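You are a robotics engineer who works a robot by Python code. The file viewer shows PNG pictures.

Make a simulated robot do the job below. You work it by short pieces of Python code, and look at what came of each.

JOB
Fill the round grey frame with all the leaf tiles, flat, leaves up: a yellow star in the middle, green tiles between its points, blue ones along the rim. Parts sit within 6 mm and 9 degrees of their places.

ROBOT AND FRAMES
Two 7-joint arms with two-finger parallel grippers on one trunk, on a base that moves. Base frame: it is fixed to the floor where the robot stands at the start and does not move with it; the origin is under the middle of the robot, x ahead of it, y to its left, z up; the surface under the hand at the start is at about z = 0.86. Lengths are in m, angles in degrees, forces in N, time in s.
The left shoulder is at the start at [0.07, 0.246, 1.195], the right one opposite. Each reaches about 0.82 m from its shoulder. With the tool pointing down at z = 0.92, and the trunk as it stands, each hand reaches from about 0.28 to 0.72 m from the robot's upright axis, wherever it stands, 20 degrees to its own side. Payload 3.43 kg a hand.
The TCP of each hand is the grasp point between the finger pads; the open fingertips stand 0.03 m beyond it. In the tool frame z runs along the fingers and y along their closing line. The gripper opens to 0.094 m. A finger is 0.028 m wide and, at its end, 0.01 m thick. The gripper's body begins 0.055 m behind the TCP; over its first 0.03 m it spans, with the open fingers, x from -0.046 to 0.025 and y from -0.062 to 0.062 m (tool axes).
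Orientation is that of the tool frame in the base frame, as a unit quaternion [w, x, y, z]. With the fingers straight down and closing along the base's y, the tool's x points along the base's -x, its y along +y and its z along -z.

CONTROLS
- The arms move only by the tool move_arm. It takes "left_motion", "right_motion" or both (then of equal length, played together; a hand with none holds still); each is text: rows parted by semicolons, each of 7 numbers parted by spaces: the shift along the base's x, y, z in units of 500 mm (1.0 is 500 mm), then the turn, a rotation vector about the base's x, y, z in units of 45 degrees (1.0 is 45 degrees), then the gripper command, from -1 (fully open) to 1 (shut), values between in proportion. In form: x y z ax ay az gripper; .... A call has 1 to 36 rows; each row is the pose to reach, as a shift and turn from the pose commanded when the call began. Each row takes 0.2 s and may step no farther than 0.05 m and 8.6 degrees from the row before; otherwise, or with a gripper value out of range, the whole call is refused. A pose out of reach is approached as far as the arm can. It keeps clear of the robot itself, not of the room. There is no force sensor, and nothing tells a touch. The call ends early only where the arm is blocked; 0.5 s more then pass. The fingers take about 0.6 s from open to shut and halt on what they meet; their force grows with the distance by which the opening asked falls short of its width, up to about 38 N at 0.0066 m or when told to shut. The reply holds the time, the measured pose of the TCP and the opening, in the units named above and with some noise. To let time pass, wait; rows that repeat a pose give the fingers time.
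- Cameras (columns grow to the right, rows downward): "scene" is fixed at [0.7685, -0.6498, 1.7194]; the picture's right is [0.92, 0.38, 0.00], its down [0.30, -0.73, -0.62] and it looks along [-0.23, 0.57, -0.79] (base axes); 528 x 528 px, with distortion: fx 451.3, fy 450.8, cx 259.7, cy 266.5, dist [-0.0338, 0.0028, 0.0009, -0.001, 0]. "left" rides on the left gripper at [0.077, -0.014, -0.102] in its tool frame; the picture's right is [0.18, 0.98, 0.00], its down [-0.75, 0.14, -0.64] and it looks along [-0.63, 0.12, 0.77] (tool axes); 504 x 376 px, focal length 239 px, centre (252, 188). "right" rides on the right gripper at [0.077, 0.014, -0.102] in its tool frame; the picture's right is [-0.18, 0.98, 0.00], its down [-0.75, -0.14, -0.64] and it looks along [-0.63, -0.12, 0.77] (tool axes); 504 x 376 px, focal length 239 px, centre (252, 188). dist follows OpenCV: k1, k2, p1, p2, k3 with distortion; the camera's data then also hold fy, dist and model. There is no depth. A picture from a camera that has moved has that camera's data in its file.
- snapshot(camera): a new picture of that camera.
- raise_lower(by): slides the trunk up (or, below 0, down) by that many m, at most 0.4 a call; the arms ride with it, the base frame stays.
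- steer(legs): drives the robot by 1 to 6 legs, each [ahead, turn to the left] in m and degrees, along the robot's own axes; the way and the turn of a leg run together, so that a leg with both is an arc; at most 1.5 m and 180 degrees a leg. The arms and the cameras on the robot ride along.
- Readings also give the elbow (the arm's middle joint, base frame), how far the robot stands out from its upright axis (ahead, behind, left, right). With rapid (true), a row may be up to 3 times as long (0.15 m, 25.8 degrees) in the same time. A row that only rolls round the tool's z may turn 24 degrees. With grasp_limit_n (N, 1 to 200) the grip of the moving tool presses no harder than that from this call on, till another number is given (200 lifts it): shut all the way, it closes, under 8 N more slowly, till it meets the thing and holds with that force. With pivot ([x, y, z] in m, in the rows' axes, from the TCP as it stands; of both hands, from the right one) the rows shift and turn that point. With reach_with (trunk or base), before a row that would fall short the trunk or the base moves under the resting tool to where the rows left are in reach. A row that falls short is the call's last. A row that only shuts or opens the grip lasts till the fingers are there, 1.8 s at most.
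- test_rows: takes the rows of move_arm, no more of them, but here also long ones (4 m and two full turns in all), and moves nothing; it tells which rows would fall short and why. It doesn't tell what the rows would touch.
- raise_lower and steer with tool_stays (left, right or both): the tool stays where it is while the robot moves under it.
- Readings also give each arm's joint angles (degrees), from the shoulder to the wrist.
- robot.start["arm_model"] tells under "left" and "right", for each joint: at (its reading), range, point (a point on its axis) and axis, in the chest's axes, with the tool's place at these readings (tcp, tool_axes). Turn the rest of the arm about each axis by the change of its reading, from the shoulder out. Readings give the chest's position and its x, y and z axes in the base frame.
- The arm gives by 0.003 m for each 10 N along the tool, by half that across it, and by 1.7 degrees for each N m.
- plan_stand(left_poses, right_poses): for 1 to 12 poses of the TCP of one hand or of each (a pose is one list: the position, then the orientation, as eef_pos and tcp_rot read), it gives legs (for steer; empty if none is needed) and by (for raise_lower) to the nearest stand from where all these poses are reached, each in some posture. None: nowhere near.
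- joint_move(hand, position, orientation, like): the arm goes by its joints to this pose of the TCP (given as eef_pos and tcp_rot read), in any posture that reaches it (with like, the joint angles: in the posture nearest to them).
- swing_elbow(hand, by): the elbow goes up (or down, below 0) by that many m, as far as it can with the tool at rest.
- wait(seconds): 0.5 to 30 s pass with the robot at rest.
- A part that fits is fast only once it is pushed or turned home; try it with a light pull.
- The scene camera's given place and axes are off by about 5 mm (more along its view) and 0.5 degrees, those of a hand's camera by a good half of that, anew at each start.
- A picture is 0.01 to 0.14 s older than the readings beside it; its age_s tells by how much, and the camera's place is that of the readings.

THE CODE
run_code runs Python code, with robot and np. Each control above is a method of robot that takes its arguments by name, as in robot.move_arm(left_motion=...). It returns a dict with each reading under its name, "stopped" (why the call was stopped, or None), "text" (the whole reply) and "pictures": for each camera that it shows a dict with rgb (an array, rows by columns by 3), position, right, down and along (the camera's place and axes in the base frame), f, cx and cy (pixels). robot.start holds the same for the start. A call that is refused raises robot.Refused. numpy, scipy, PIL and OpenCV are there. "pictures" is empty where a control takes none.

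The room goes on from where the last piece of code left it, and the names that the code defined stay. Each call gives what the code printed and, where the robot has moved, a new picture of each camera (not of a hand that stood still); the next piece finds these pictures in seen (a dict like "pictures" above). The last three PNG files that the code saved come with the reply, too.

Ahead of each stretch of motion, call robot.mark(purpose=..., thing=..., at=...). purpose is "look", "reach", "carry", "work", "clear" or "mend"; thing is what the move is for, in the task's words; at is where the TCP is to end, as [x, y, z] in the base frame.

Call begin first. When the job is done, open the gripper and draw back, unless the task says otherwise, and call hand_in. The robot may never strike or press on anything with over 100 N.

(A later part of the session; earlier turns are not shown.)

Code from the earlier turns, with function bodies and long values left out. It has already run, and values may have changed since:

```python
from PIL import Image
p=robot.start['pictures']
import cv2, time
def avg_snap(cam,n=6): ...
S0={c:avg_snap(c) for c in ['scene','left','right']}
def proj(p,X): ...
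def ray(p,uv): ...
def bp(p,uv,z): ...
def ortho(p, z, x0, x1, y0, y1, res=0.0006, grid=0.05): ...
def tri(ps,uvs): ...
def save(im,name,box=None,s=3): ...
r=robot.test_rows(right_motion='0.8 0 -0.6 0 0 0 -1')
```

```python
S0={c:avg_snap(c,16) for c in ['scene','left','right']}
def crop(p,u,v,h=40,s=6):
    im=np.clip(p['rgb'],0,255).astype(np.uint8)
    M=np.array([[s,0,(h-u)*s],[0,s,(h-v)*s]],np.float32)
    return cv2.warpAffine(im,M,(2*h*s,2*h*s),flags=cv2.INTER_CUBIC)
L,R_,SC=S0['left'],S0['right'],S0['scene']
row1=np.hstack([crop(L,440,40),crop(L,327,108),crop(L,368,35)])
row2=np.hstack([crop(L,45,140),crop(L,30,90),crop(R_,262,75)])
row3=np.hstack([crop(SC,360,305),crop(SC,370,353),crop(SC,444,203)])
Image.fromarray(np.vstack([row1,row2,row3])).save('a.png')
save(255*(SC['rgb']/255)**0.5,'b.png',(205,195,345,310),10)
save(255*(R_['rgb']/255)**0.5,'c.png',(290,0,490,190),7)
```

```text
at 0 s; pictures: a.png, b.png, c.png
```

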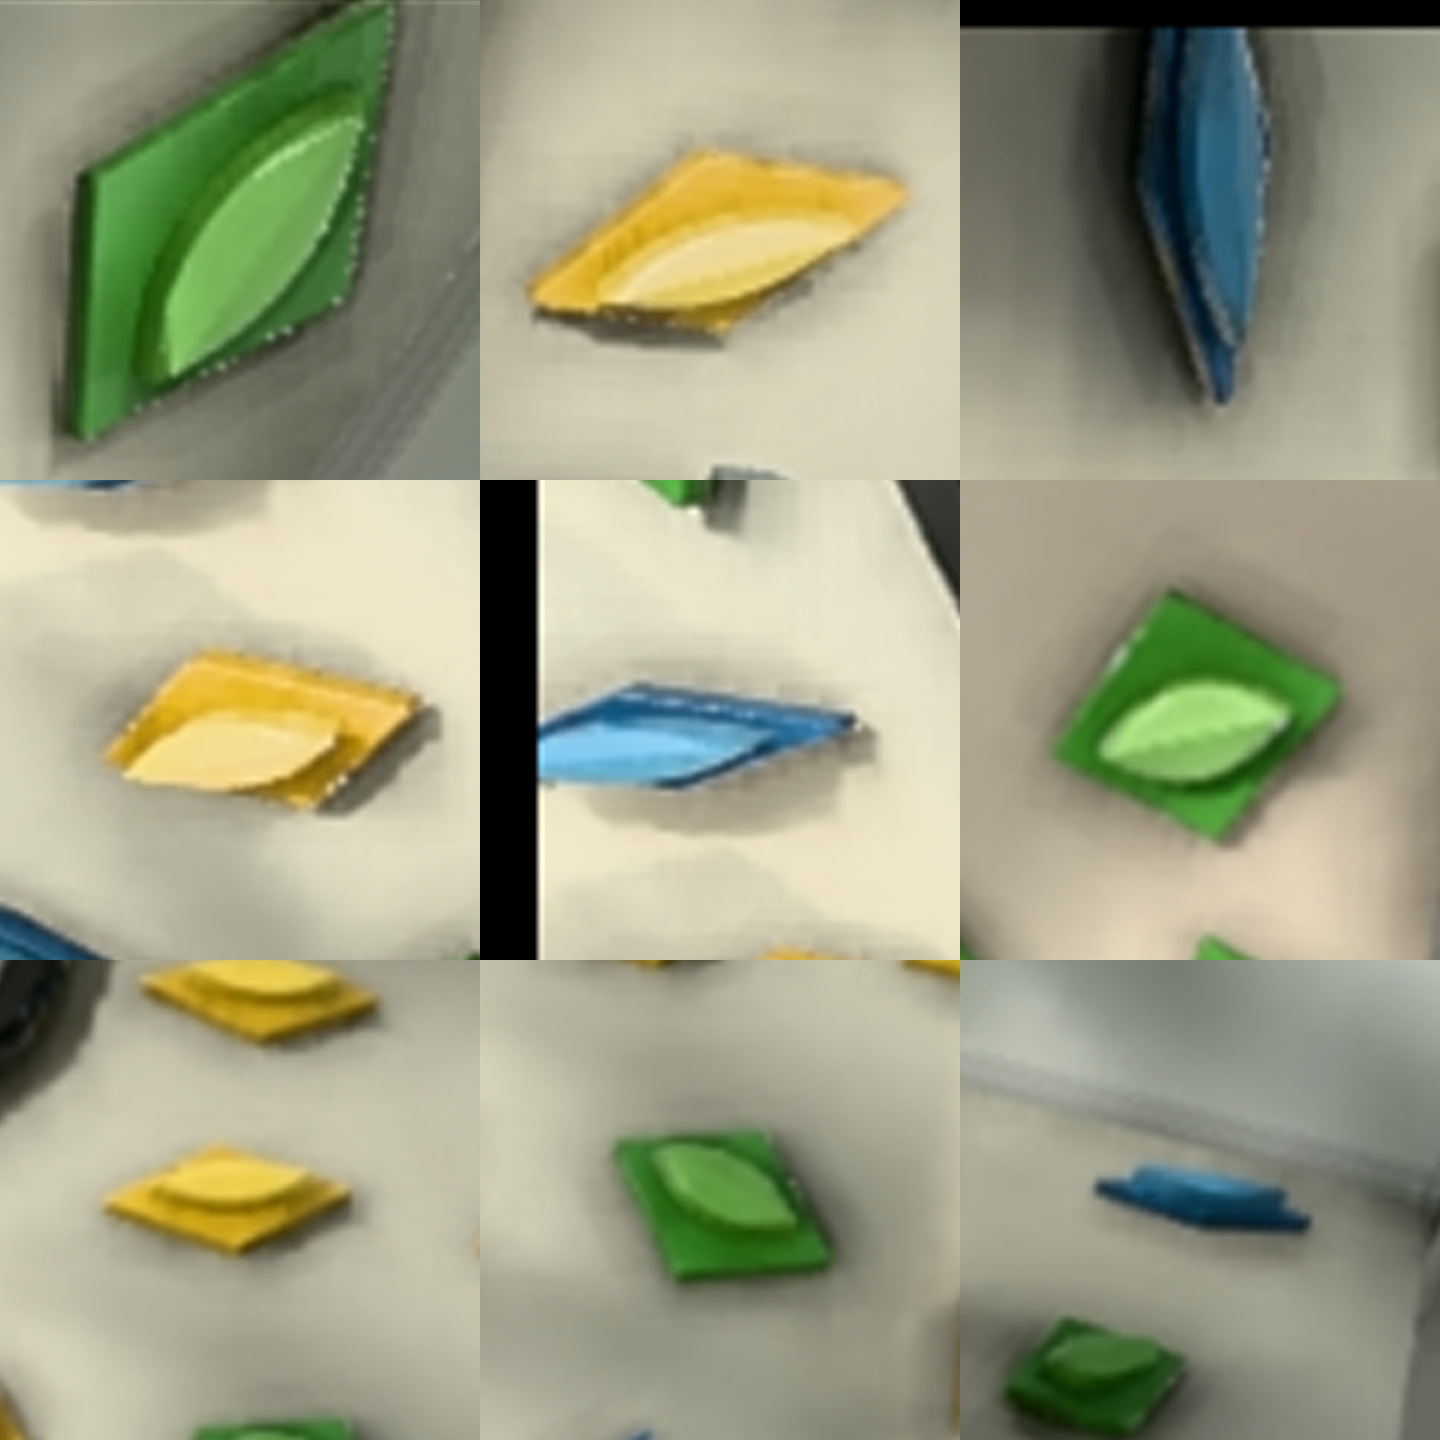

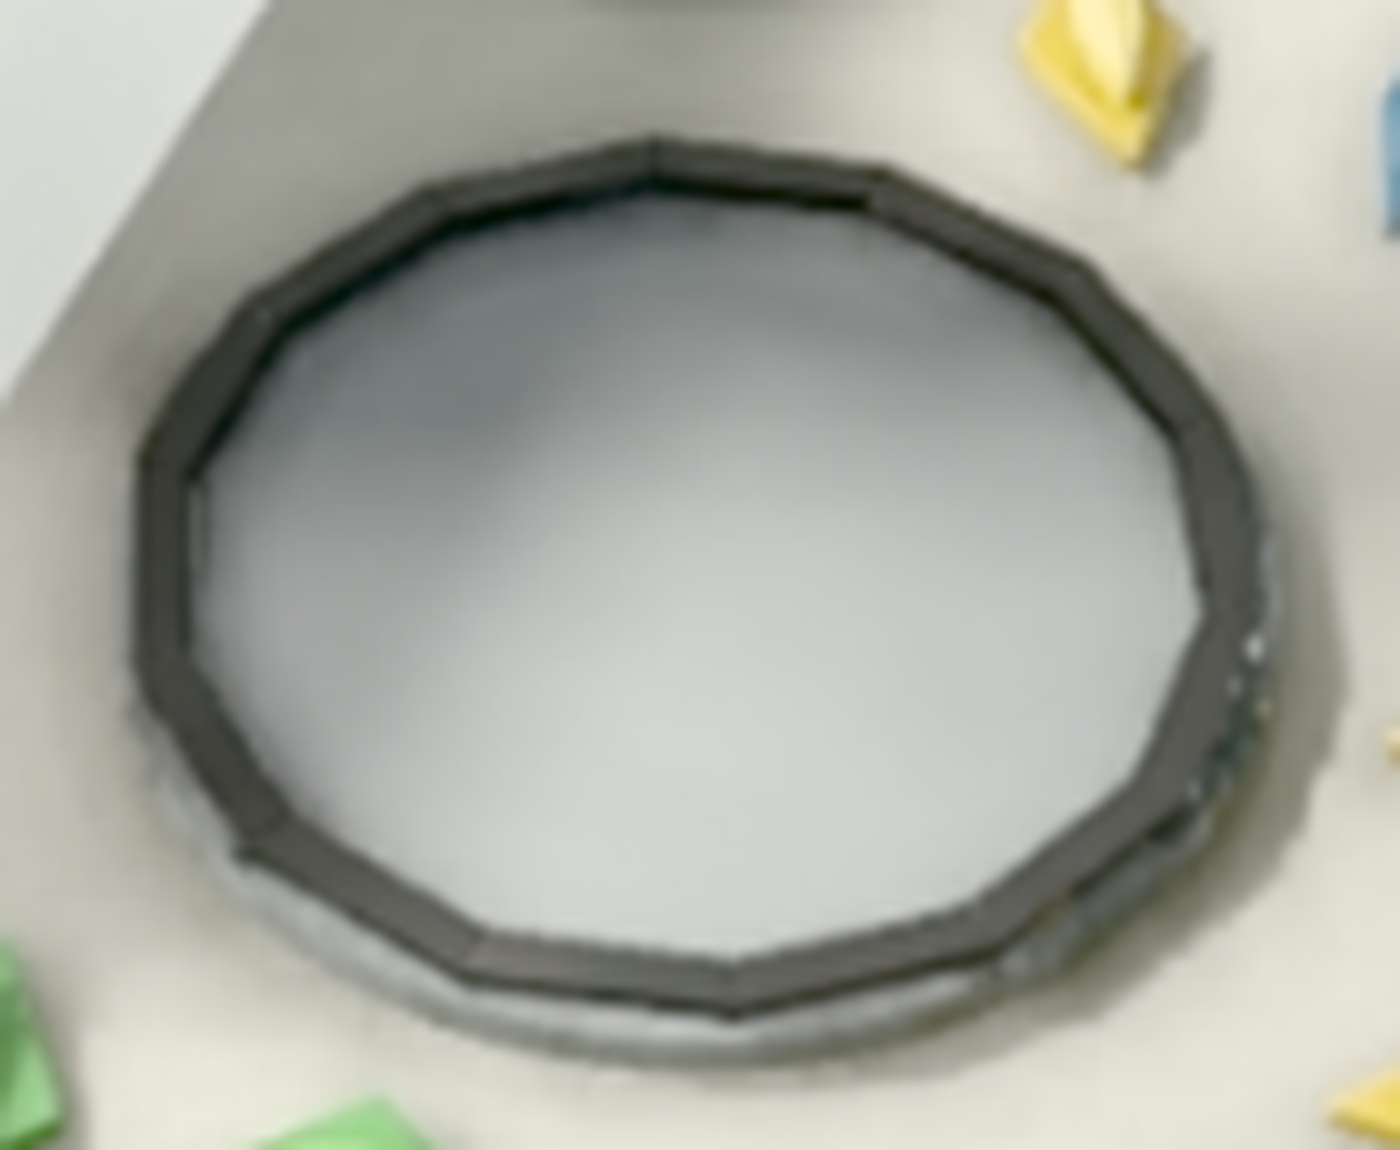

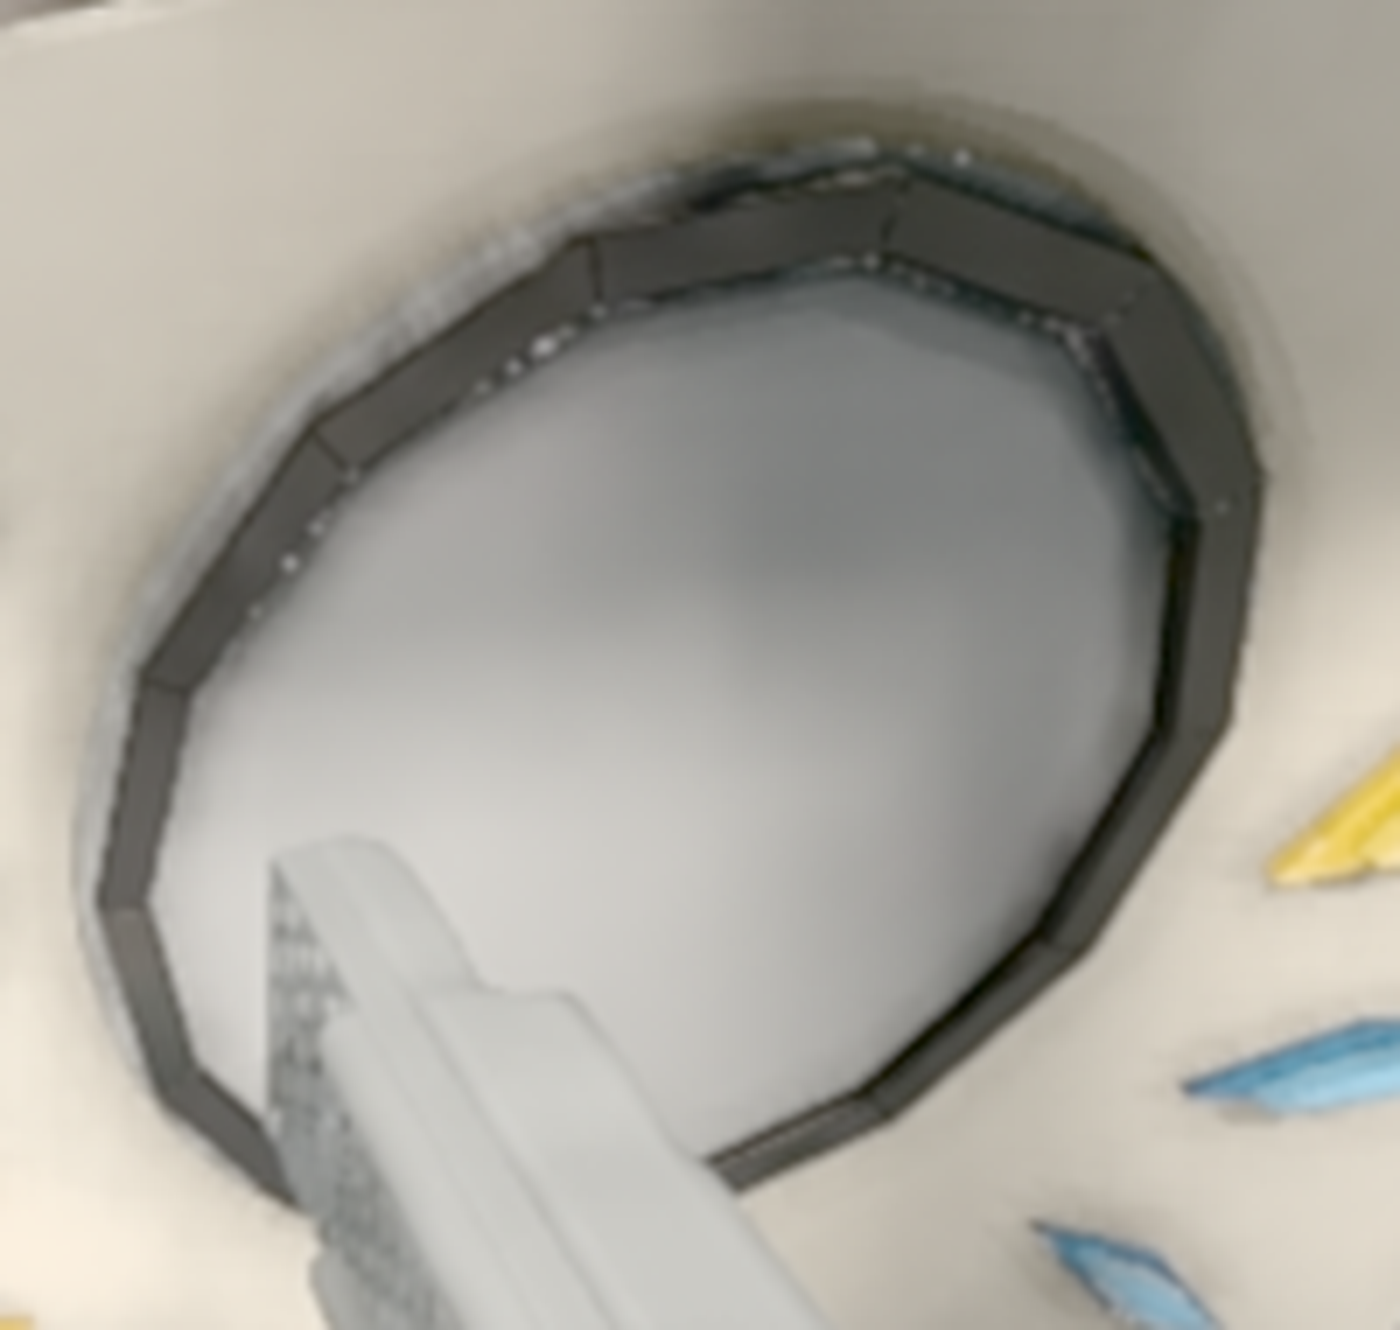

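```python
lib = r'''
import numpy as np, cv2
from scipy.spatial.transform import Rotation as Rot
from PIL import Image
def camcorr(p,c):
    # c: shift (3, camera axes), turn (3, camera axes, rad)
    R=np.stack([p['right'],p['down'],p['along']],1)
    u,s,vt=np.linalg.svd(R); R=u@vt
    q={k:v for k,v in p.items()}
    q['position']=p['position']+R@c[:3]
    R2=R@Rot.from_rotvec(c[3:6]).as_matrix()
    q['right'],q['down'],q['along']=R2.T
    return q
def lens(l,w,n=8):
    Rr=(l*l+w*w)/(2*w); a=np.arcsin(min(l/Rr,1)); t=np.linspace(-a,a,n+1)
    up=np.stack([Rr*np.sin(t),Rr*np.cos(t)-(Rr-w)],1)
    return np.vstack([up,-up[1:-1]])
def tile_pts(shape,th):
    A,B,l,w=shape; t,H=th
    rh=np.array([[A,0],[0,B],[-A,0],[0,-B]]); le=lens(l,w)
    f=lambda q,z: np.c_[q,np.full(len(q),z)]
    return [f(rh,0),f(rh,t),f(le,t),f(le,H)]
def Rz(a):
    c,s=np.cos(a),np.sin(a); return np.array([[c,-s,0],[s,c,0],[0,0,1.]])
def cover(pts,G):
    idx=cv2.convexHull(pts.astype(np.float32),returnPoints=False,clockwise=False)[:,0]
    P=pts[idx]; E=np.roll(P,-1,0)-P; Ln=np.linalg.norm(E,axis=1); ok=Ln>1e-6
    P,E,Ln=P[ok],E[ok],Ln[ok]
    N=np.stack([-E[:,1],E[:,0]],1)/Ln[:,None]
    if ((P.mean(0)-P)*N).sum()<0: N=-N
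    sd=(G@N.T-(P*N).sum(1)).min(-1)
    return np.clip(sd+0.5,0,1)
def blur(a,s): return cv2.GaussianBlur(a,(0,0),s)
class TileObs:
    def __init__(s,pic,polys,mask=None,margin=4,lw=0.35,sig=0.7):
        img=pic['rgb'].astype(float); Hh,W=img.shape[:2]
        al=np.vstack(polys); u0,v0=np.floor(al.min(0)-margin-3).astype(int); u1,v1=np.ceil(al.max(0)+margin+3).astype(int)
        u0=max(u0,0);v0=max(v0,0);u1=min(u1,W-1);v1=min(v1,Hh-1)
        s.ok=u1-u0>5 and v1-v0>5
        if not s.ok: return
        U,V=np.meshgrid(np.arange(u0,u1+1),np.arange(v0,v1+1)); s.G=np.stack([U,V],-1).astype(float); s.box=(u0,v0,u1,v1)
        sil=np.maximum(cover(np.vstack(polys[:2]),s.G),cover(np.vstack(polys[2:]),s.G))>0.5
        d=cv2.distanceTransform((~sil).astype(np.uint8),cv2.DIST_L2,3)
        s.m=d<=margin
        vis=np.ones_like(s.m) if mask is None else ~mask[v0:v1+1,u0:u1+1]
        full=cv2.contourArea(cv2.convexHull(np.vstack(polys[:2]).astype(np.float32)))
        s.frac=min(1,(sil&vis).sum()/max(full,sil.sum(),1))
        s.m&=vis
        s.ok=s.m.sum()>40 and (s.m&(d>1.5)).sum()>10
        if not s.ok: return
        I=img[v0:v1+1,u0:u1+1]
        bg=np.median(I[s.m&(d>1.5)],0); e0=bg/np.linalg.norm(bg)
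        e1=np.cross(e0,[0,0,1.]); e1/=np.linalg.norm(e1); e2=np.cross(e0,e1)
        s.F=I[s.m]@np.stack([e0*lw,e1,e2],1); s.sig=sig
        g=s.G[s.m]; g=(g-g.mean(0))/g.std(0).max(); s.lin=np.c_[np.ones(len(g)),g]; s.quad=np.c_[s.lin,g[:,0]**2,g[:,1]**2,g[:,0]*g[:,1]]
        s.w=np.ones(len(g))
    def res(s,polys,raw=False):
        c1=cover(np.vstack(polys[:2]),s.G); c2=np.minimum(cover(polys[1],s.G),c1); c3=cover(np.vstack(polys[2:]),s.G); c4=np.minimum(cover(polys[3],s.G),c3)
        ws=[blur(a,s.sig)[s.m][:,None] for a in [(1-c1)*(1-c3),(c1-c2)*(1-c3),c2*(1-c3),c3-c4,c4]]
        B=np.hstack([ws[0]*s.quad,ws[1]*s.lin,ws[2]*s.lin,ws[3]*s.lin,ws[4]*s.lin])
        # side faces are tied weakly to the top's colour
        Bw=B*s.w[:,None]; M=Bw.T@Bw+1e-3*np.eye(B.shape[1])
        lam=0.6
        for a in (6,12):
            M[a,a]+=lam; M[9,9]+=lam; M[a,9]-=lam; M[9,a]-=lam
            M[a+1,a+1]+=lam*2; M[a+2,a+2]+=lam*2
        co=np.linalg.solve(M,Bw.T@(s.F*s.w[:,None]))
        r=s.F-B@co
        return r if raw else (r*s.w[:,None]).ravel()
    def reweight(s,polys):
        r=np.linalg.norm(s.res(polys,True),axis=1); k=2.5*np.median(r)+2
        s.w=1/np.sqrt(1+(r/k)**2); s.rms=np.sqrt(np.mean((r*s.w)**2))
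def drawpolys(im,polys,u0,v0,sc,col=(255,0,255)):
    for i in (1,3):
        q=((polys[i]-[u0,v0]+0.5)*sc-0.5)
        cv2.polylines(im,[np.round(q*16).astype(np.int32)],True,col,1,cv2.LINE_AA,4)
def gn(P,terms,free,iters=6,verbose=False,steps=None):
    # P: dict name->array ; terms: list of (names, fn(P)->res)
    off={};n=0
    for k in free: off[k]=n; n+=len(P[k])
    lam=1e-4
    for it in range(iters):
        Hs=np.zeros((n,n));g=np.zeros(n);c0=0
        for names,fn in terms:
            r=fn(P); c0+=r@r; J=[];ix=[]
            for k in names:
                if k not in off: continue
                for j in range(len(P[k])):
                    h=5e-5; o=P[k][j]; P[k][j]=o+h; J.append((fn(P)-r)/h); P[k][j]=o; ix.append(off[k]+j)
            if J:
                J=np.array(J); Hs[np.ix_(ix,ix)]+=J@J.T; g[ix]+=J@r
        old={k:P[k].copy() for k in free}
        for tr in range(6):
            d=-np.linalg.solve(Hs+lam*np.diag(np.diag(Hs))+1e-6*np.eye(n),g)
            for k in free: P[k]=old[k]+d[off[k]:off[k]+len(old[k])]
            c1=sum((lambda r:r@r)(fn(P)) for _,fn in terms)
            if c1<c0: lam=max(lam/5,1e-7); break
            lam=max(lam*10,1e-4)
        else:
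            for k in free: P[k]=old[k]
            break
        if verbose: print(it,round(c0,1),round(c1,1))
        if c0-c1<1e-4*c0: break
    C=np.linalg.inv(Hs+1e-6*np.eye(n)); sd=np.sqrt(np.abs(np.diag(C)))
    return {k:sd[off[k]:off[k]+len(P[k])] for k in free}
'''
open('lib.py','w').write(lib); exec(lib)
np.set_printoptions(precision=4,suppress=True,linewidth=150)
init=dict(Y1=(.563,.243,-62),Y2=(.747,.051,16),Y3=(.761,-.05,26),Y4=(.701,-.186,-69),Y5=(.895,-.01,33),Y6=(.924,-.162,70),Y7=(.911,-.287,-5),
G1=(.4235,-.182,-87),G2=(.526,-.18,10),G3=(.484,-.286,-10),G4=(.8155,-.157,-8),G5=(.868,.235,40),G6=(.7385,.349,54),G7=(.4505,.345,-5),
B1=(.453,.249,31),B2=(.652,.251,-85),B3=(.73,.212,55),B4=(.895,.36,9),B5=(.621,-.199,-75),B6=(.673,-.297,17.5),B7=(.79,-.29,66))
P={k:np.array([v[0]-0.009,v[1]-0.003,np.radians(v[2])]) for k,v in init.items()}
P.update(shY=np.array([.046,.022,.028,.010]),shG=np.array([.04,.032,.027,.012]),shB=np.array([.049,.011,.033,.007]),th=np.array([.006,.018]),z0=np.array([0.858]),
  c_scene=np.zeros(6),c_left=np.zeros(6),c_right=np.zeros(6))
def world_pts(P,k,z=None):
    x,y,a=P[k]; R=Rz(a); z=P['z0'][0] if z is None else z
    return [q@R.T+[x,y,z] for q in tile_pts(P['sh'+k[0]],P['th'])]
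def polys_of(P,k,pic,cam,z=None):
    q=camcorr(pic,P['c_'+cam]); return [proj(q,w) for w in world_pts(P,k,z)]
def polymask(shape,polys,dil=2):
    m=np.zeros(shape[:2],np.uint8)
    for q in polys: cv2.fillPoly(m,[np.round(np.array(q)).astype(np.int32)],1)
    return cv2.dilate(m,np.ones((2*dil+1,2*dil+1),np.uint8))>0
M0={}
M0['scene']=polymask(SC['rgb'].shape,[[(178,348),(404,428),(410,420),(440,412),(490,440),(528,528),(70,528)],[(273,120),(291,120),(290,175),(275,174)]],1)
M0['left']=polymask(L['rgb'].shape,[np.array([(490,350),(525,358),(527,470),(505,560),(470,648),(975,712),(935,540),(980,438),(1020,445),(1090,530),(1200,715),(1255,790),(1275,910),(1512,1128),(0,1128),(130,750),(185,650),(235,590),(385,420),(430,410)])/3],2)
M0['right']=polymask(R_['rgb'].shape,[np.array([(530,440),(578,520),(545,712),(1040,655),(1000,545),(985,365),(1030,358),(1120,428),(1215,595),(1270,598),(1315,660),(1312,850),(1480,1128),(130,1128),(240,890),(265,770),(425,530),(490,450)])/3,np.array([(1470,570),(1512,515),(1512,615)])/3],2)
def overlay(P,pic,cam,keys,sc=3,box=None,zs=None):
    im=np.clip(pic['rgb'],0,255).astype(np.uint8); u0=v0=0
    if box: u0,v0=box[:2]; im=im[box[1]:box[3],box[0]:box[2]]
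    im=cv2.resize(im,None,fx=sc,fy=sc,interpolation=cv2.INTER_CUBIC)
    for k in keys: drawpolys(im,polys_of(P,k,pic,cam,None if zs is None else zs.get(k)),u0,v0,sc)
    return im
TK=list(init)
# scene first guess: shift so that it agrees with the first guess
Rc=np.stack([SC['right'],SC['down'],SC['along']],1); P['c_scene'][:3]=Rc.T@np.array([-0.009,-0.003,0])
def build(P,pics,minfrac=0.45):
    terms=[];info=[]
    for pic,cam,mask,keys in pics:
        for k in keys:
            pl=polys_of(P,k,pic,cam); o=TileObs(pic,pl,mask)
            if not o.ok or o.frac<minfrac: continue
            o.reweight(pl); o.reweight(pl); sc=1/(o.rms*3.5)
            terms.append(([k,'sh'+k[0],'th','z0','c_'+cam],lambda P,o=o,k=k,pic=pic,cam=cam,sc=sc: sc*o.res(polys_of(P,k,pic,cam)))); info.append((cam,k,round(o.frac,2),round(o.rms,1)))
    return terms,info
pri=[(['c_scene'],lambda P:P['c_scene']/np.array([.004,.004,.007,.007,.007,.007])),
     (['c_left'],lambda P:P['c_left']/np.array([.002,.002,.003,.004,.004,.004])),
     (['c_right'],lambda P:P['c_right']/np.array([.002,.002,.003,.004,.004,.004]))]
pics0=[(S0[c],c,M0[c],TK) for c in S0]
t0=time.time()
for rnd in range(3):
    terms,info=build(P,pics0)
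    free=TK+['c_scene','c_left','c_right','z0']+(['shY','shG','shB','th'] if rnd else [])
    sd=gn(P,terms+pri,free,iters=5)
    print(time.time()-t0)
print(info)
for k in free: print(k,P[k],sd[k])
Image.fromarray(overlay(P,SC,'scene',TK,4,(160,130,490,460))).save('a.png')
Image.fromarray(overlay(P,L,'left',TK,3,(0,0,504,260))).save('b.png')
Image.fromarray(overlay(P,R_,'right',TK,4,(170,0,504,260))).save('c.png')
```

```text
11.003705739974976
30.053269386291504
47.23151516914368
[('scene', 'Y1', np.float64(0.99), np.float64(8.4)), ('scene', 'Y2', 1, np.float64(6.6)), ('scene', 'Y3', 1, np.float64(7.1)), ('scene', 'Y4', np.float64(0.99), np.float64(8.8)), ('scene', 'Y5', 1, np.float64(5.7)), ('scene', 'Y6', np.float64(0.99), np.float64(7.3)), ('scene', 'G1', np.float64(1.0), np.float64(6.1)), ('scene', 'G2', 1, np.float64(6.9)), ('scene', 'G3', np.float64(0.65), np.float64(5.2)), ('scene', 'G4', np.float64(0.99), np.float64(5.0)), ('scene', 'G5', 1, np.float64(4.3)), ('scene', 'G6', 1, np.float64(6.6)), ('scene', 'B1', 1, np.float64(4.9)), ('scene', 'B2', 1, np.float64(7.6)), ('scene', 'B3', 1, np.float64(6.3)), ('scene', 'B4', 1, np.float64(4.2)), ('scene', 'B5', np.float64(0.99), np.float64(7.4)), ('left', 'Y1', np.float64(1.0), np.float64(9.5)), ('left', 'Y2', 1, np.float64(6.2)), ('left', 'Y4', 1, np.float64(9.2)), ('left', 'Y7', 1, np.float64(9.7)), ('left', 'G2', np.float64(0.51), np.float64(6.7)), ('left', 'G7', np.float64(1.0), np.float64(6.9)), ('left', 'B1', np.float64(0.89), np.float64(8.0)), ('left', 'B2', np.float64(0.68), np.float64(7.5)), ('left', 'B3', 1, np.float64(5.2)), ('left', 'B5', np.float64(0.97), np.float64(7.9)), ('left', 'B7', np.float64(0.79), np.float64(5.5)), ('right', 'Y1', np.float64(0.58), np.float64(7.2)), ('right', 'Y3', np.float64(0.84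), np.float64(4.3)), ('right', 'Y4', 1, np.float64(5.9)), ('right', 'G1', np.float64(1.0), np.float64(7.3)), ('right', 'G2', np.float64(1.0), np.float64(4.8)), ('right', 'G3', np.float64(1.0), np.float64(5.6)), ('right', 'G5', np.float64(0.63), np.float64(2.8)), ('right', 'B2', 1, np.float64(4.4)), ('right', 'B3', 1, np.float64(4.0)), ('right', 'B4', 1, np.float64(4.0)), ('right', 'B5', 1, np.float64(5.4)), ('right', 'B6', 1, np.float64(4.7)), ('right', 'B7', np.float64(0.47), np.float64(3.5))]
Y1 [ 0.5588  0.2437 -1.0902] [0.0005 0.0006 0.0051]
Y2 [0.7423 0.0512 0.2825] [0.0006 0.0004 0.0044]
Y3 [ 0.7554 -0.0487  0.4315] [0.0006 0.0004 0.0057]
Y4 [ 0.6948 -0.1849 -1.2216] [0.0005 0.0004 0.0043]
Y5 [ 0.8885 -0.0098  0.5189] [0.0007 0.0006 0.0073]
Y6 [ 0.919  -0.1632  1.256 ] [0.0008 0.0006 0.0064]
Y7 [ 0.9023 -0.2884 -0.1496] [0.0013 0.0009 0.0143]
G1 [ 0.4188 -0.1786 -1.5441] [0.0004 0.0005 0.0065]
G2 [ 0.5214 -0.1774  0.205 ] [0.0004 0.0004 0.0038]
G3 [ 0.4796 -0.2837 -0.1695] [0.0005 0.0005 0.0051]
G4 [ 0.8097 -0.1578 -0.2053] [0.0007 0.0005 0.0102]
G5 [0.8616 0.2341 0.6018] [0.0007 0.0007 0.0135]
G6 [0.7341 0.3501 0.9267] [0.0007 0.0009 0.0162]
G7 [ 0.4492  0.346  -0.139 ] [0.0006 0.0007 0.0054]
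B1 [0.4501 0.2549 0.5139] [0.0006 0.0005 0.0064]
B2 [ 0.6479  0.2509 -1.5048] [0.0005 0.0007 0.0057]
B3 [0.7256 0.2121 0.9051] [0.0006 0.0007 0.0053]
B4 [0.8899 0.3597 0.134 ] [0.0008 0.0009 0.0062]
B5 [ 0.6168 -0.1973 -1.3247] [0.0004 0.0005 0.0036]
B6 [ 0.6698 -0.2958  0.3377] [0.0008 0.0006 0.0071]
B7 [ 0.7888 -0.2913  1.1081] [0.0008 0.0006 0.0089]
c_scene [ 0.0025  0.0061  0.0056  0.008  -0.0054  0.0052] [0.0014 0.0006 0.0016 0.0005 0.0013 0.001 ]
c_left [ 0.0049  0.0067  0.0032 -0.0006 -0.0026  0.0017] [0.0005 0.0003 0.0008 0.0012 0.0012 0.0009]
c_right [ 0.0038  0.0034  0.0006  0.0004  0.0009 -0.0011] [0.0006 0.0004 0.0008 0.001  0.001  0.0009]
z0 [0.8599] [0.0007]
shY [0.0467 0.0227 0.0311 0.0091] [0.0002 0.0001 0.0003 0.0001]
shG [0.0411 0.0327 0.0259 0.0122] [0.0001 0.0001 0.0002 0.0001]
shB [0.0468 0.0111 0.0325 0.0062] [0.0003 0.0001 0.0002 0.0001]
th [0.0076 0.0187] [0.0001 0.0002]
at 0 s; pictures: a.png, b.png, c.png
```

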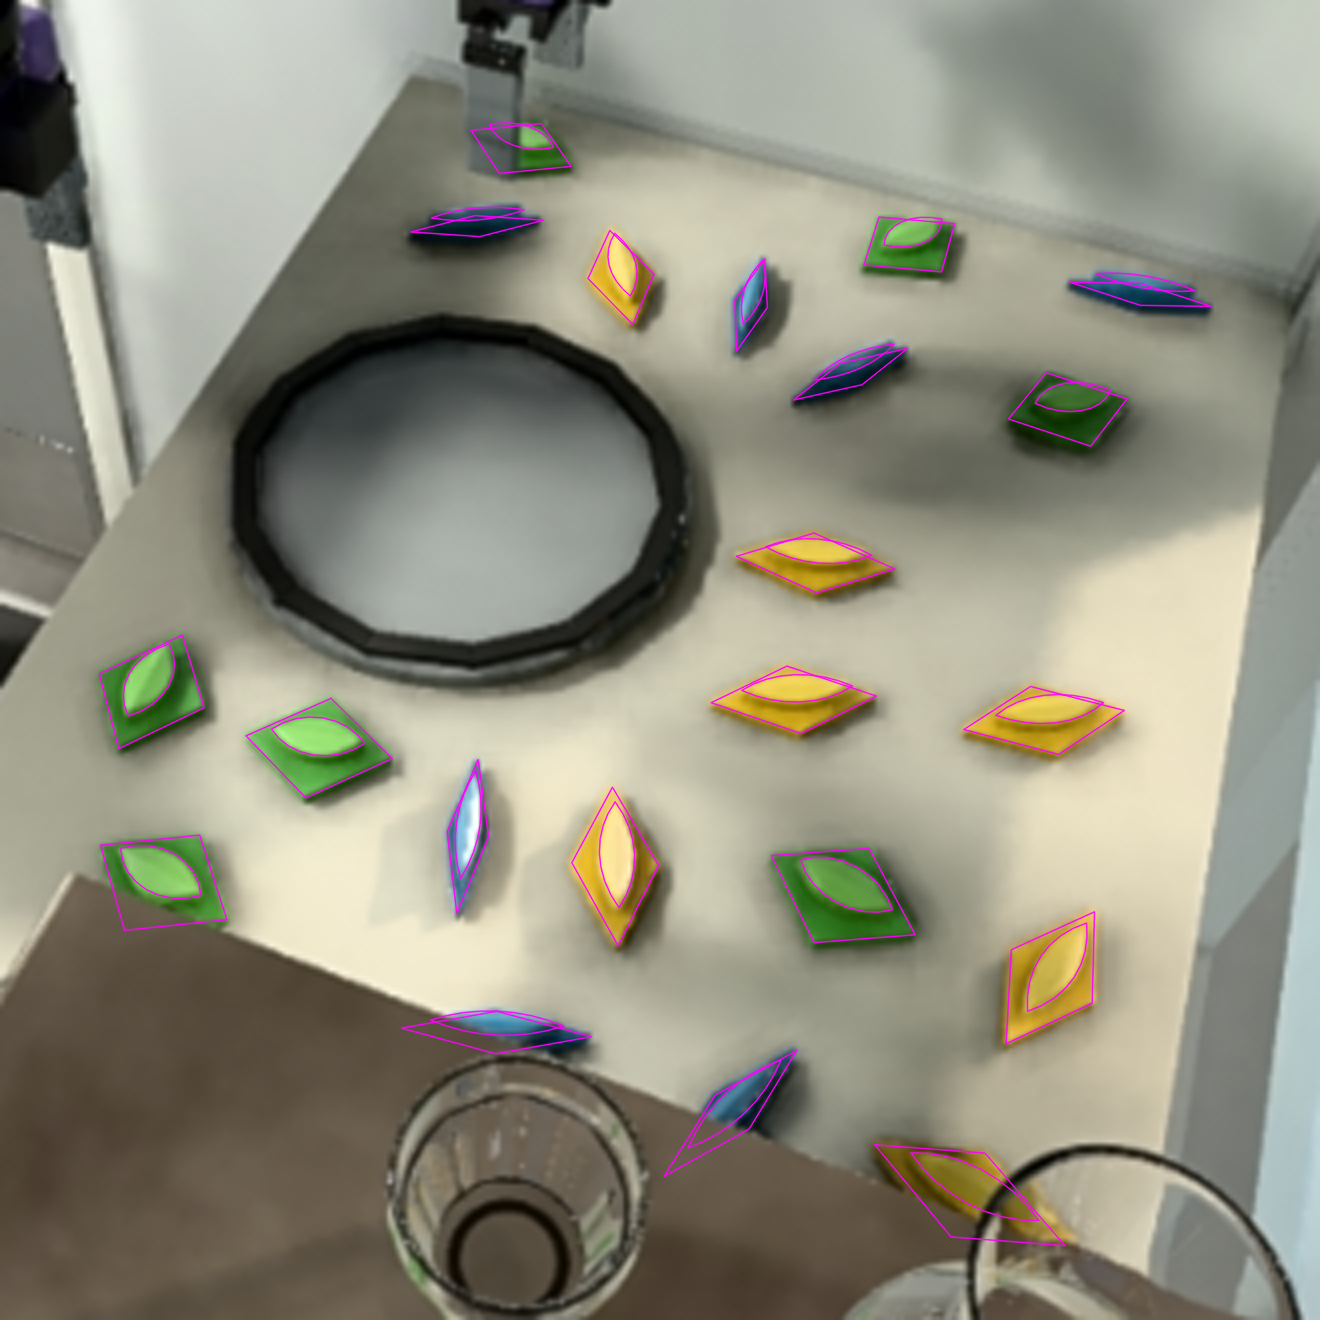

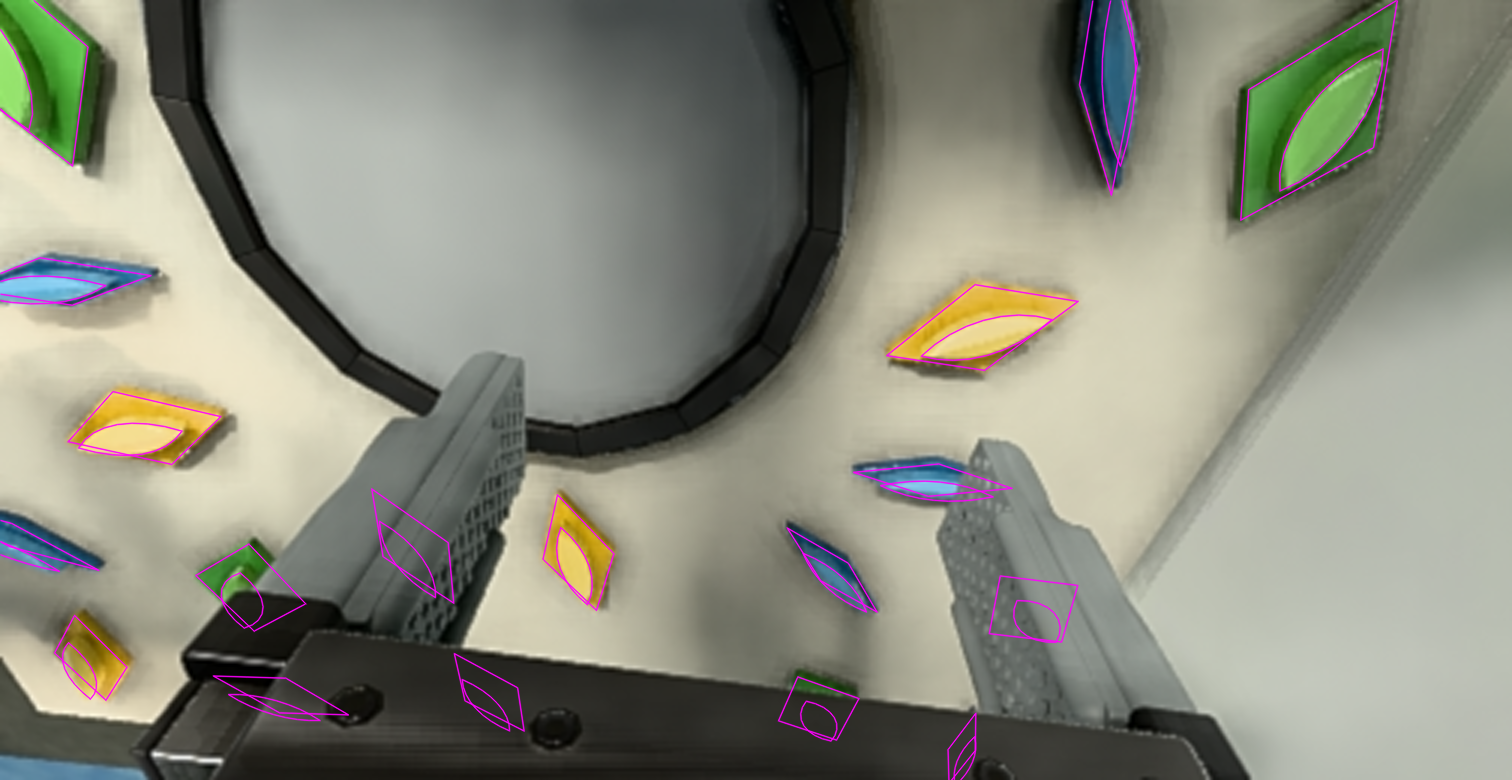

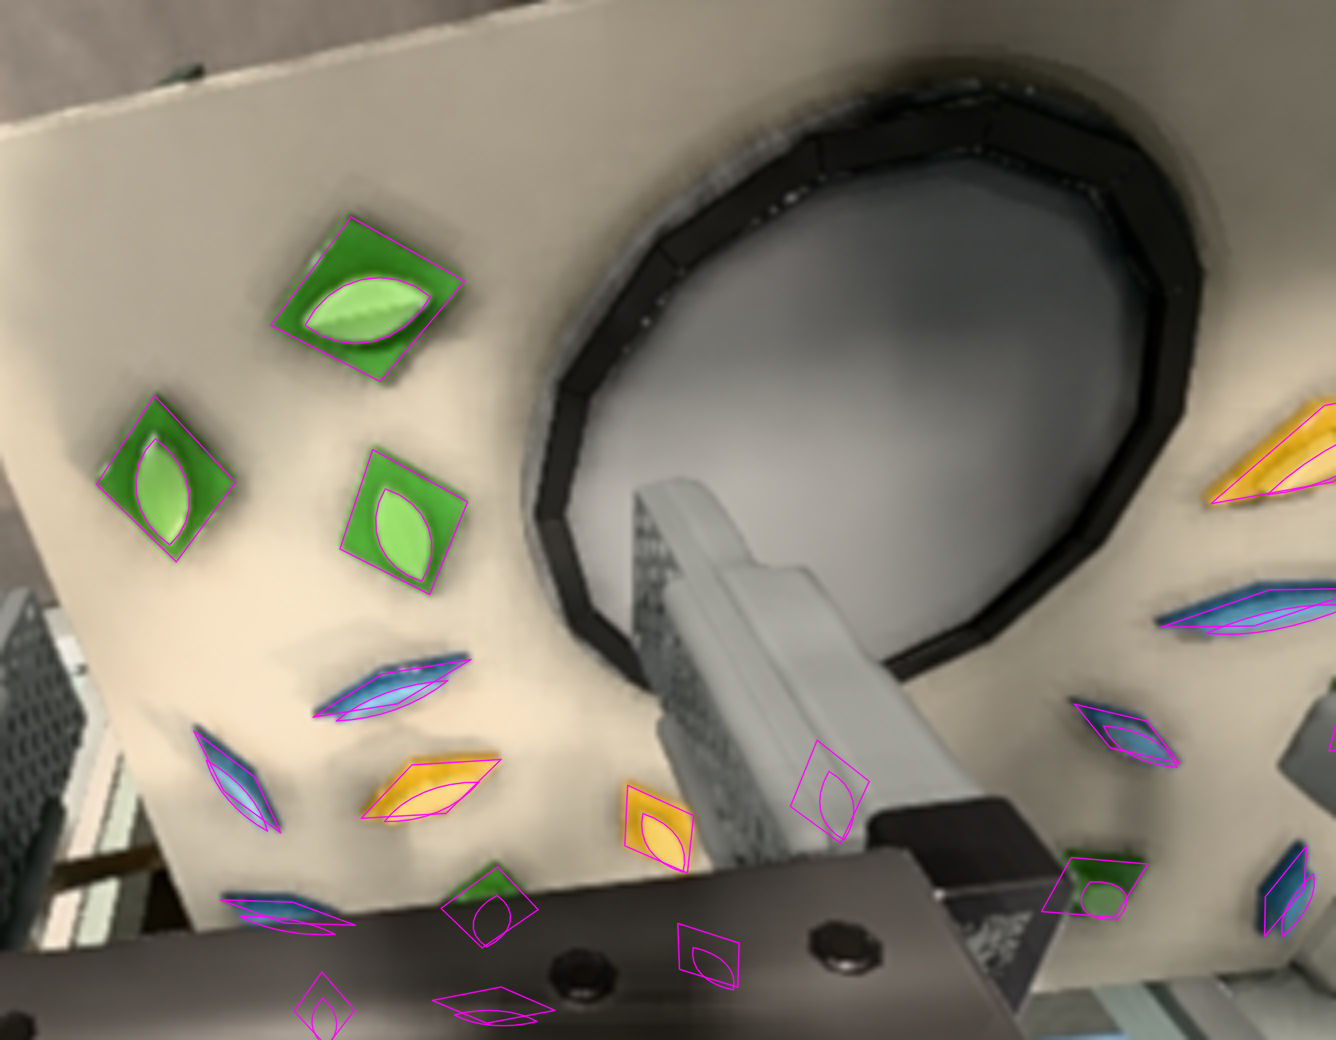

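```python
lib2 = r'''
from scipy.optimize import least_squares
from scipy.ndimage import map_coordinates, gaussian_filter1d
def tips(P,k,pose=None,z=None):
    x,y,a=P[k] if pose is None else pose; A=P['sh'+k[0]][0]*0.7; z=P['z0'][0] if z is None else z
    d=np.array([np.cos(a),np.sin(a),0])*A; c=np.array([x,y,z+0.010]); return np.array([c+d,c-d])
def fit_tile(P,k,q,mask,z=None,rounds=2,search=0,pose=None,minfrac=0.4):
    # q: corrected camera. gives pose, frac, rms
    z=P['z0'][0] if z is None else z
    loc=tile_pts(P['sh'+k[0]],P['th']); Q={'p':np.array(P[k] if pose is None else pose,float)}
    def pl(p):
        R=Rz(p[2]); return [proj(q,w@R.T+[p[0],p[1],z]) for w in loc]
    if (np.array([Q['p'][0],Q['p'][1],z])-q['position'])@q['along']<0.05: return None
    if search:
        o=TileObs(q,pl(Q['p']),mask,margin=4+int(search*q['f']/np.linalg.norm(q['position']-[Q['p'][0],Q['p'][1],z])))
        if not o.ok or o.frac<minfrac: return None
        best=None; g=np.linspace(-search,search,5)
        for dx in g:
            for dy in g:
                p=Q['p']+[dx,dy,0]; r=o.res(pl(p)); c=r@r
                if best is None or c<best[0]: best=(c,p)
        Q['p']=best[1]
    for i in range(rounds):
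        o=TileObs(q,pl(Q['p']),mask)
        if not o.ok or o.frac<minfrac: return None
        o.reweight(pl(Q['p'])); sc=1/(o.rms*3.5)
        sd=gn(Q,[(['p'],lambda Q:sc*o.res(pl(Q['p'])))],['p'],iters=6)
    o.reweight(pl(Q['p']))
    return dict(pose=Q['p'],frac=o.frac,rms=o.rms,sd=sd['p'],uv=proj(q,tips(P,k,Q['p'],z)))
# frame: x,y,phase ; fs: Rin,Rout,floor above table, rim height
def rim_pts(P,j,t,outer,top):
    x,y,a=P['F']; Ri,Ro,zf,hr=P['fs']; Rr=np.where(outer,Ro,Ri); a0=a+j*np.pi/7; a1=a0+np.pi/7
    return np.stack([x+Rr*((1-t)*np.cos(a0)+t*np.cos(a1)),y+Rr*((1-t)*np.sin(a0)+t*np.sin(a1)),P['z0'][0]+zf+hr*top+0*t],-1)
def rim_meas(P,q,mask,rng=3.0):
    g=q['rgb'].astype(float).mean(-1); Hh,W=g.shape; out=[]
    for j in range(14):
        am=P['F'][2]+(j+.5)*np.pi/7; n=np.array([np.cos(am),np.sin(am),0])
        for outer in (0,1):
            nn=n if outer else -n
            for t in (0.15,0.32,0.5,0.68,0.85):
                X=rim_pts(P,j,np.array(t),outer,1)
                if (X-q['position'])@q['along']<0.04: continue
                facing=(q['position']-X)@nn>0; top=0 if facing else 1
                X=rim_pts(P,j,np.array(t),outer,top); uv=proj(q,X)
                e=proj(q,rim_pts(P,j,np.array(t+.02),outer,top))-uv; e/=np.linalg.norm(e); m=np.array([-e[1],e[0]])
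                if (proj(q,X+0.001*nn)-uv)@m<0: m=-m
                s=np.arange(-rng-1,rng+1.01,0.25); pts=uv+s[None,:,None]*m+np.array([-1.5,0,1.5])[:,None,None]*e
                if pts.min()<1 or pts[...,0].max()>W-2 or pts[...,1].max()>Hh-2: continue
                if mask is not None and mask[np.round(pts[...,1]).astype(int),np.round(pts[...,0]).astype(int)].any(): continue
                pr=map_coordinates(g,[pts[...,1],pts[...,0]],order=1).mean(0); d=gaussian_filter1d(pr,2,order=1,mode='nearest')*4
                i=np.argmax(d)
                if i<3 or i>len(s)-4 or d[i]<14 or pr[:i].min()>75: continue
                o=0.5*(d[i-1]-d[i+1])/(d[i-1]-2*d[i]+d[i+1])
                out.append([j,t,outer,top,*(uv+(s[i]+0.25*o)*m),*m])
    return np.array(out).reshape(-1,8)
def rim_res(P,q,M):
    X=rim_pts(P,M[:,0],M[:,1],M[:,2]>0.5,M[:,3]); return ((proj(q,X)-M[:,4:6])*M[:,6:8]).sum(1)
def rob(r,k=1.5): return r/np.sqrt(1+np.abs(r)/k)
def draw_rim(im,P,q,u0,v0,sc):
    for outer in (0,1):
        X=rim_pts(P,np.arange(14),np.zeros(14),outer,1); ok=((X-q['position'])@q['along'])>0.03; uv=(proj(q,X)-[u0,v0]+.5)*sc-.5
        for j in range(14):
            if ok[j] and ok[(j+1)%14]: cv2.line(im,tuple(int(v) for v in uv[j]*16),tuple(int(v) for v in uv[(j+1)%14]*16),(0,255,255),1,cv2.LINE_AA,4)
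'''
open('lib2.py','w').write(lib2); exec(lib2)
q=camcorr(L,P['c_left'])
for uv in [(203,98),(262,251),(358,349),(577,427),(678,402),(762,342),(808,229),(811,71)]: print(bp(q,np.array(uv)/3-0.33,0.878))
q=camcorr(SC,P['c_scene'])
V=np.array([bp(q,np.array(uv)/10+[205,195]-0.45,0.878) for uv in [(485,930),(733,965),(975,905),(1135,775),(1200,610),(1170,435),(1055,300),(872,203),(655,180),(445,220),(280,330),(190,480),(190,665),(295,815)]])
c=V.mean(0); print(c,np.linalg.norm(V-c,axis=1),np.degrees(np.arctan2(*(V-c)[:,1::-1].T)))
```

```text
[ 0.5224 -0.0991  0.878 ]
[ 0.5799 -0.0908  0.878 ]
[ 0.6202 -0.0562  0.878 ]
[0.6442 0.0505 0.878 ]
[0.6201 0.1014 0.878 ]
[0.5807 0.1381 0.878 ]
[0.5264 0.1485 0.878 ]
[0.47   0.1366 0.878 ]
[0.5239 0.0246 0.878 ] [0.1257 0.126  0.126  0.1251 0.124  0.1247 0.1248 0.1267 0.1258 0.1272 0.1258 0.1251 0.1259 0.1248] [ -90.6487  -64.437   -37.784   -12.7329   12.276    38.6861   63.2084   89.47    115.5336  141.3153  167.2269 -167.6095 -140.3818 -116.2274]
at 0 s; pictures: none, as the robot has not moved
```

```python
P['F']=np.array([0.524,0.0246,np.radians(12.7)]); P['fs']=np.array([0.1255,0.141,0.010,0.007])
OBS=[]  # dict(pic,cam,id,tiles{k:(uv,sig)},rim)
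def qof(P,o):
    q=camcorr(o['pic'],P['c_'+o['cam']])
    if 'n%d'%o['id'] in P:
        n=P['n%d'%o['id']]; q=camcorr(q,n)
    return q
def measure(P,o,keys,search=0,rim=True):
    q=qof(P,o); o['tiles']={}
    for k in keys:
        f=fit_tile(P,k,q,o['mask'],search=search,z=ZT(k))
        if f: o['tiles'][k]=(f['uv'],0.3/f['frac']**2)
    o['rim']=rim_meas(P,q,o['mask']) if rim else np.zeros((0,8))
def ZT(k,Pp=None):
    Pp=P if Pp is None else Pp
    return Pp['z0'][0]+(Pp['fs'][2] if k.endswith('p') else 0)
for i,c in enumerate(S0):
    o=dict(pic=S0[c],cam=c,id=i,mask=M0[c]); measure(P,o,TK); OBS.append(o)
def obs_res(P,o):
    q=qof(P,o); r=[]
    for k,(uv,sg) in o['tiles'].items(): r.append(rob((proj(q,tips(P,k,z=ZT(k,P)))-uv).ravel()/sg))
    if len(o['rim']): r.append(rob(rim_res(P,q,o['rim'])/0.7))
    return np.concatenate(r) if r else np.zeros(1)
def BA(P,extra=[],iters=12):
    terms=list(pri)+list(extra); keys=set()
    for o in OBS:
        nm=['c_'+o['cam'],'z0','F','fs']+list(o['tiles']); keys|=set(o['tiles'])
        n='n%d'%o['id']
        if n in P:
            nm.append(n); keys.add(n); terms.append(([n],lambda P,n=n:P[n]/np.array([.0005]*3+[.0012]*3)))
        terms.append((nm,lambda P,o=o:obs_res(P,o)))
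    terms.append((['z0'],lambda P:(P['z0']-0.86)/0.006))
    free=sorted(keys)+['c_scene','c_left','c_right','z0','F','fs']
    return gn(P,terms,free,iters=iters)
for rnd in range(2):
    sd=BA(P,iters=25)
    for o in OBS: o['rim']=rim_meas(P,qof(P,o),o['mask'])
sd=BA(P,iters=25)
for k in sd: print(k,P[k],sd[k])
for o in OBS: print(o['cam'],len(o['rim']),np.sqrt(np.mean(obs_res(P,o)**2)),rim_res(P,qof(P,o),o['rim']).std())
q=qof(P,OBS[0])
print('door bottom',bp(q,np.array([(126.7,251.7),(180,269.2),(0,216),(26,228)]),0.0))
print('table left edge',bp(q,np.array([(263,149),(480,206),(123,360),(449,445)]),0.86))
print('base top',[bp(q,np.array([(152.5,275.5),(95,361),(135,378),(80,332)]),z) for z in (0.25,0.3,0.35)])
print('wheel',bp(q,np.array([(117,396)]),0.08))
for uv in [(1425,330),(1305,560),(1370,435)]:
    d=ray(q,np.array(uv)/2.7); print('corner ray',[q['position']+d*(y-q['position'][1])/d[1] for y in (0.40,0.42)])
```

```text
B1 [0.4454 0.2528 0.5463] [0.0017 0.0016 0.0095]
B2 [ 0.6449  0.2497 -1.5003] [0.0019 0.0017 0.0121]
B3 [0.7229 0.2107 0.905 ] [0.002  0.0016 0.0103]
B4 [0.887  0.3592 0.1373] [0.0025 0.0022 0.0143]
B5 [ 0.6143 -0.1987 -1.3228] [0.0016 0.0015 0.0077]
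B6 [ 0.6672 -0.2969  0.3384] [0.002  0.0018 0.0172]
B7 [ 0.7864 -0.2923  1.1118] [0.0022 0.0022 0.0306]
G1 [ 0.4164 -0.1803 -1.5442] [0.0015 0.0014 0.0113]
G2 [ 0.519  -0.179   0.2027] [0.0016 0.0014 0.0123]
G3 [ 0.4772 -0.2851 -0.1692] [0.0016 0.0016 0.0145]
G4 [ 0.8073 -0.1589 -0.2039] [0.002  0.0017 0.0184]
G5 [0.8588 0.2331 0.6027] [0.0023 0.0021 0.0221]
G6 [0.731  0.3487 0.9279] [0.0022 0.0021 0.0236]
G7 [ 0.4456  0.3439 -0.1374] [0.0018 0.0019 0.0113]
Y1 [ 0.5555  0.2418 -1.0938] [0.0018 0.0017 0.0106]
Y2 [0.7397 0.0496 0.2855] [0.0019 0.0016 0.0124]
Y3 [ 0.7527 -0.0499  0.4325] [0.0019 0.0016 0.0149]
Y4 [ 0.6923 -0.1863 -1.2202] [0.0018 0.0016 0.0081]
Y5 [ 0.886  -0.0105  0.5195] [0.0022 0.0019 0.0167]
Y6 [ 0.9168 -0.164   1.2573] [0.0022 0.0019 0.0129]
Y7 [ 0.9002 -0.2894 -0.152 ] [0.0026 0.0024 0.0123]
c_scene [-0.0014  0.0052  0.0055  0.0063 -0.0047  0.0031] [0.0025 0.0024 0.0028 0.0018 0.0023 0.0022]
c_left [ 0.0026  0.0029  0.0012 -0.0029  0.0003  0.0009] [0.0014 0.0014 0.0018 0.0024 0.0023 0.0021]
c_right [ 0.0009  0.0011  0.0003  0.0002  0.0032 -0.0014] [0.0014 0.0014 0.0019 0.002  0.0023 0.0021]
z0 [0.8592] [0.002]
F [0.5218 0.0215 0.223 ] [0.0016 0.0014 0.0074]
fs [0.1241 0.14   0.0149 0.0066] [0.0004 0.0005 0.0006 0.0008]
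scene 117 0.35590804264313153 0.35308587119889184
left 70 0.44724975854502425 0.5589085139413686
right 80 0.4706910951734099 0.5859226345916806
door bottom [[-0.411   0.4379  0.    ]
 [-0.1098  0.4405 -0.    ]
 [-1.1919  0.395   0.    ]
 [-0.9974  0.3771  0.    ]]
table left edge [[ 0.3398  0.3992  0.86  ]
 [ 0.9794  0.3926  0.86  ]
 [ 0.3368 -0.3648  0.86  ]
 [ 0.9895 -0.2849  0.86  ]]
base top [array([[-0.0701,  0.2097,  0.25  ],
       [-0.0624, -0.2016,  0.25  ],
       [ 0.1051, -0.2025,  0.25  ],
       [-0.1848, -0.1236,  0.25  ]]), array([[-0.0415,  0.1803,  0.3   ],
       [-0.0341, -0.217 ,  0.3   ],
       [ 0.1278, -0.2178,  0.3   ],
       [-0.1522, -0.1416,  0.3   ]]), array([[-0.0128,  0.1508,  0.35  ],
       [-0.0057, -0.2324,  0.35  ],
       [ 0.1504, -0.2331,  0.35  ],
       [-0.1196, -0.1597,  0.35  ]])]
wheel [[ 0.0041 -0.2393  0.08  ]]
corner ray [array([0.9912, 0.4   , 1.1218]), array([0.9955, 0.42  , 1.1105])]
corner ray [array([0.9905, 0.4   , 0.8522]), array([0.9947, 0.42  , 0.8358])]
corner ray [array([0.9906, 0.4   , 1.0105]), array([0.9948, 0.42  , 0.9972])]
at 0 s; pictures: none, as the robot has not moved
```

```python
def Rtool(yaw): return Rz(yaw)@np.diag([-1.,1,-1])
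def quat(R):
    q=Rot.from_matrix(R).as_quat(); return [float(q[3]),float(q[0]),float(q[1]),float(q[2])]
def pose(p,yaw): return [float(v) for v in p]+quat(Rtool(yaw))
for k in ['Y2','Y3','Y4','Y5','Y6','Y7','G4','G5','G6','B4','B7']:
    x,y,a=P[k]; out=[]
    for h in ('left','right'):
        r=robot.plan_stand(**{h+'_poses':[pose([x,y,0.9],a)]}); out.append((r['legs'],r['by']))
    print(k,out)
q=qof(P,OBS[0])
for uv in [(208,568),(350,455),(370,100),(205,72)]:
    d=ray(q,np.array(uv)/2.7); print('chest',uv,[q['position']+d*(y-q['position'][1])/d[1] for y in (-0.14,-0.12,-0.10,0.10,0.12)])
save(SC['rgb'],'a.png',(240,130,340,190),12)
save(L['rgb'],'b.png',(360,0,504,220),6)
```

```text
Y2 [([[0.0, -45.0], [0.1061, 0.0], [0.0, 15.0]], 0.0), ([[0.0, 45.0], [0.1061, 0.0], [0.0, -15.0]], -0.1)]
Y3 [([[0.0, -63.4], [0.1677, 0.0], [0.0, 33.4]], -0.1), ([[0.0, 45.0], [0.1061, 0.0], [0.0, -15.0]], -0.1)]
Y4 [([[0.0, -63.4], [0.1677, 0.0], [0.0, 33.4]], 0.0), ([[0.075, 0.0], [0.0, 15.0]], 0.0)]
Y5 [([[0.0, -45.0], [0.1061, 0.0], [0.0, -15.0]], -0.1), ([[0.075, 0.0], [0.0, 60.0]], -0.1)]
Y6 [([[0.0, -60.9], [0.7722, 0.0], [0.0, 30.9]], -0.3), ([[0.0, -45.0], [0.1061, 0.0], [0.0, 105.0]], -0.1)]
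Y7 [([[0.0, -66.0], [0.7387, 0.0], [0.0, 51.0]], -0.1), ([[0.0, -66.0], [0.7387, 0.0], [0.0, 156.0]], 0.0)]
G4 [([[0.0, -63.4], [0.1677, 0.0], [0.0, 3.4]], 0.0), ([[0.075, 0.0], [0.0, 60.0]], 0.0)]
G5 [([[0.0, 45.0], [0.1061, 0.0], [0.0, -105.0]], -0.1), ([[0.0, 45.0], [0.1061, 0.0], [0.0, 15.0]], -0.1)]
G6 [([[0.0, 45.0], [0.1061, 0.0], [0.0, -75.0]], 0.0), ([[0.0, 45.0], [0.1061, 0.0], [0.0, 15.0]], -0.1)]
B4 [(None, None), (None, None)]
B7 [([[0.0, -71.6], [0.2372, 0.0], [0.0, 11.6]], 0.0), ([[0.0, -45.0], [0.1061, 0.0], [0.0, 105.0]], 0.0)]
chest (208, 568) [array([ 0.1102, -0.14  ,  1.0055]), array([ 0.0844, -0.12  ,  0.9779]), array([ 0.0587, -0.1   ,  0.9502]), array([-0.1986,  0.1   ,  0.6738]), array([-0.2243,  0.12  ,  0.6461])]
chest (350, 455) [array([ 0.2958, -0.14  ,  1.1803]), array([ 0.2773, -0.12  ,  1.1595]), array([ 0.2589, -0.1   ,  1.1387]), array([0.0742, 0.1   , 0.9306]), array([0.0558, 0.12  , 0.9098])]
chest (370, 100) [array([ 0.3745, -0.14  ,  1.4318]), array([ 0.3592, -0.12  ,  1.4208]), array([ 0.3438, -0.1   ,  1.4098]), array([0.19  , 0.1   , 1.3002]), array([0.1746, 0.12  , 1.2893])]
chest (205, 72) [array([ 0.2721, -0.14  ,  1.4303]), array([ 0.2527, -0.12  ,  1.4193]), array([ 0.2333, -0.1   ,  1.4083]), array([0.0394, 0.1   , 1.2981]), array([0.0201, 0.12  , 1.2871])]
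at 0 s; pictures: scene, a.png, b.png
```

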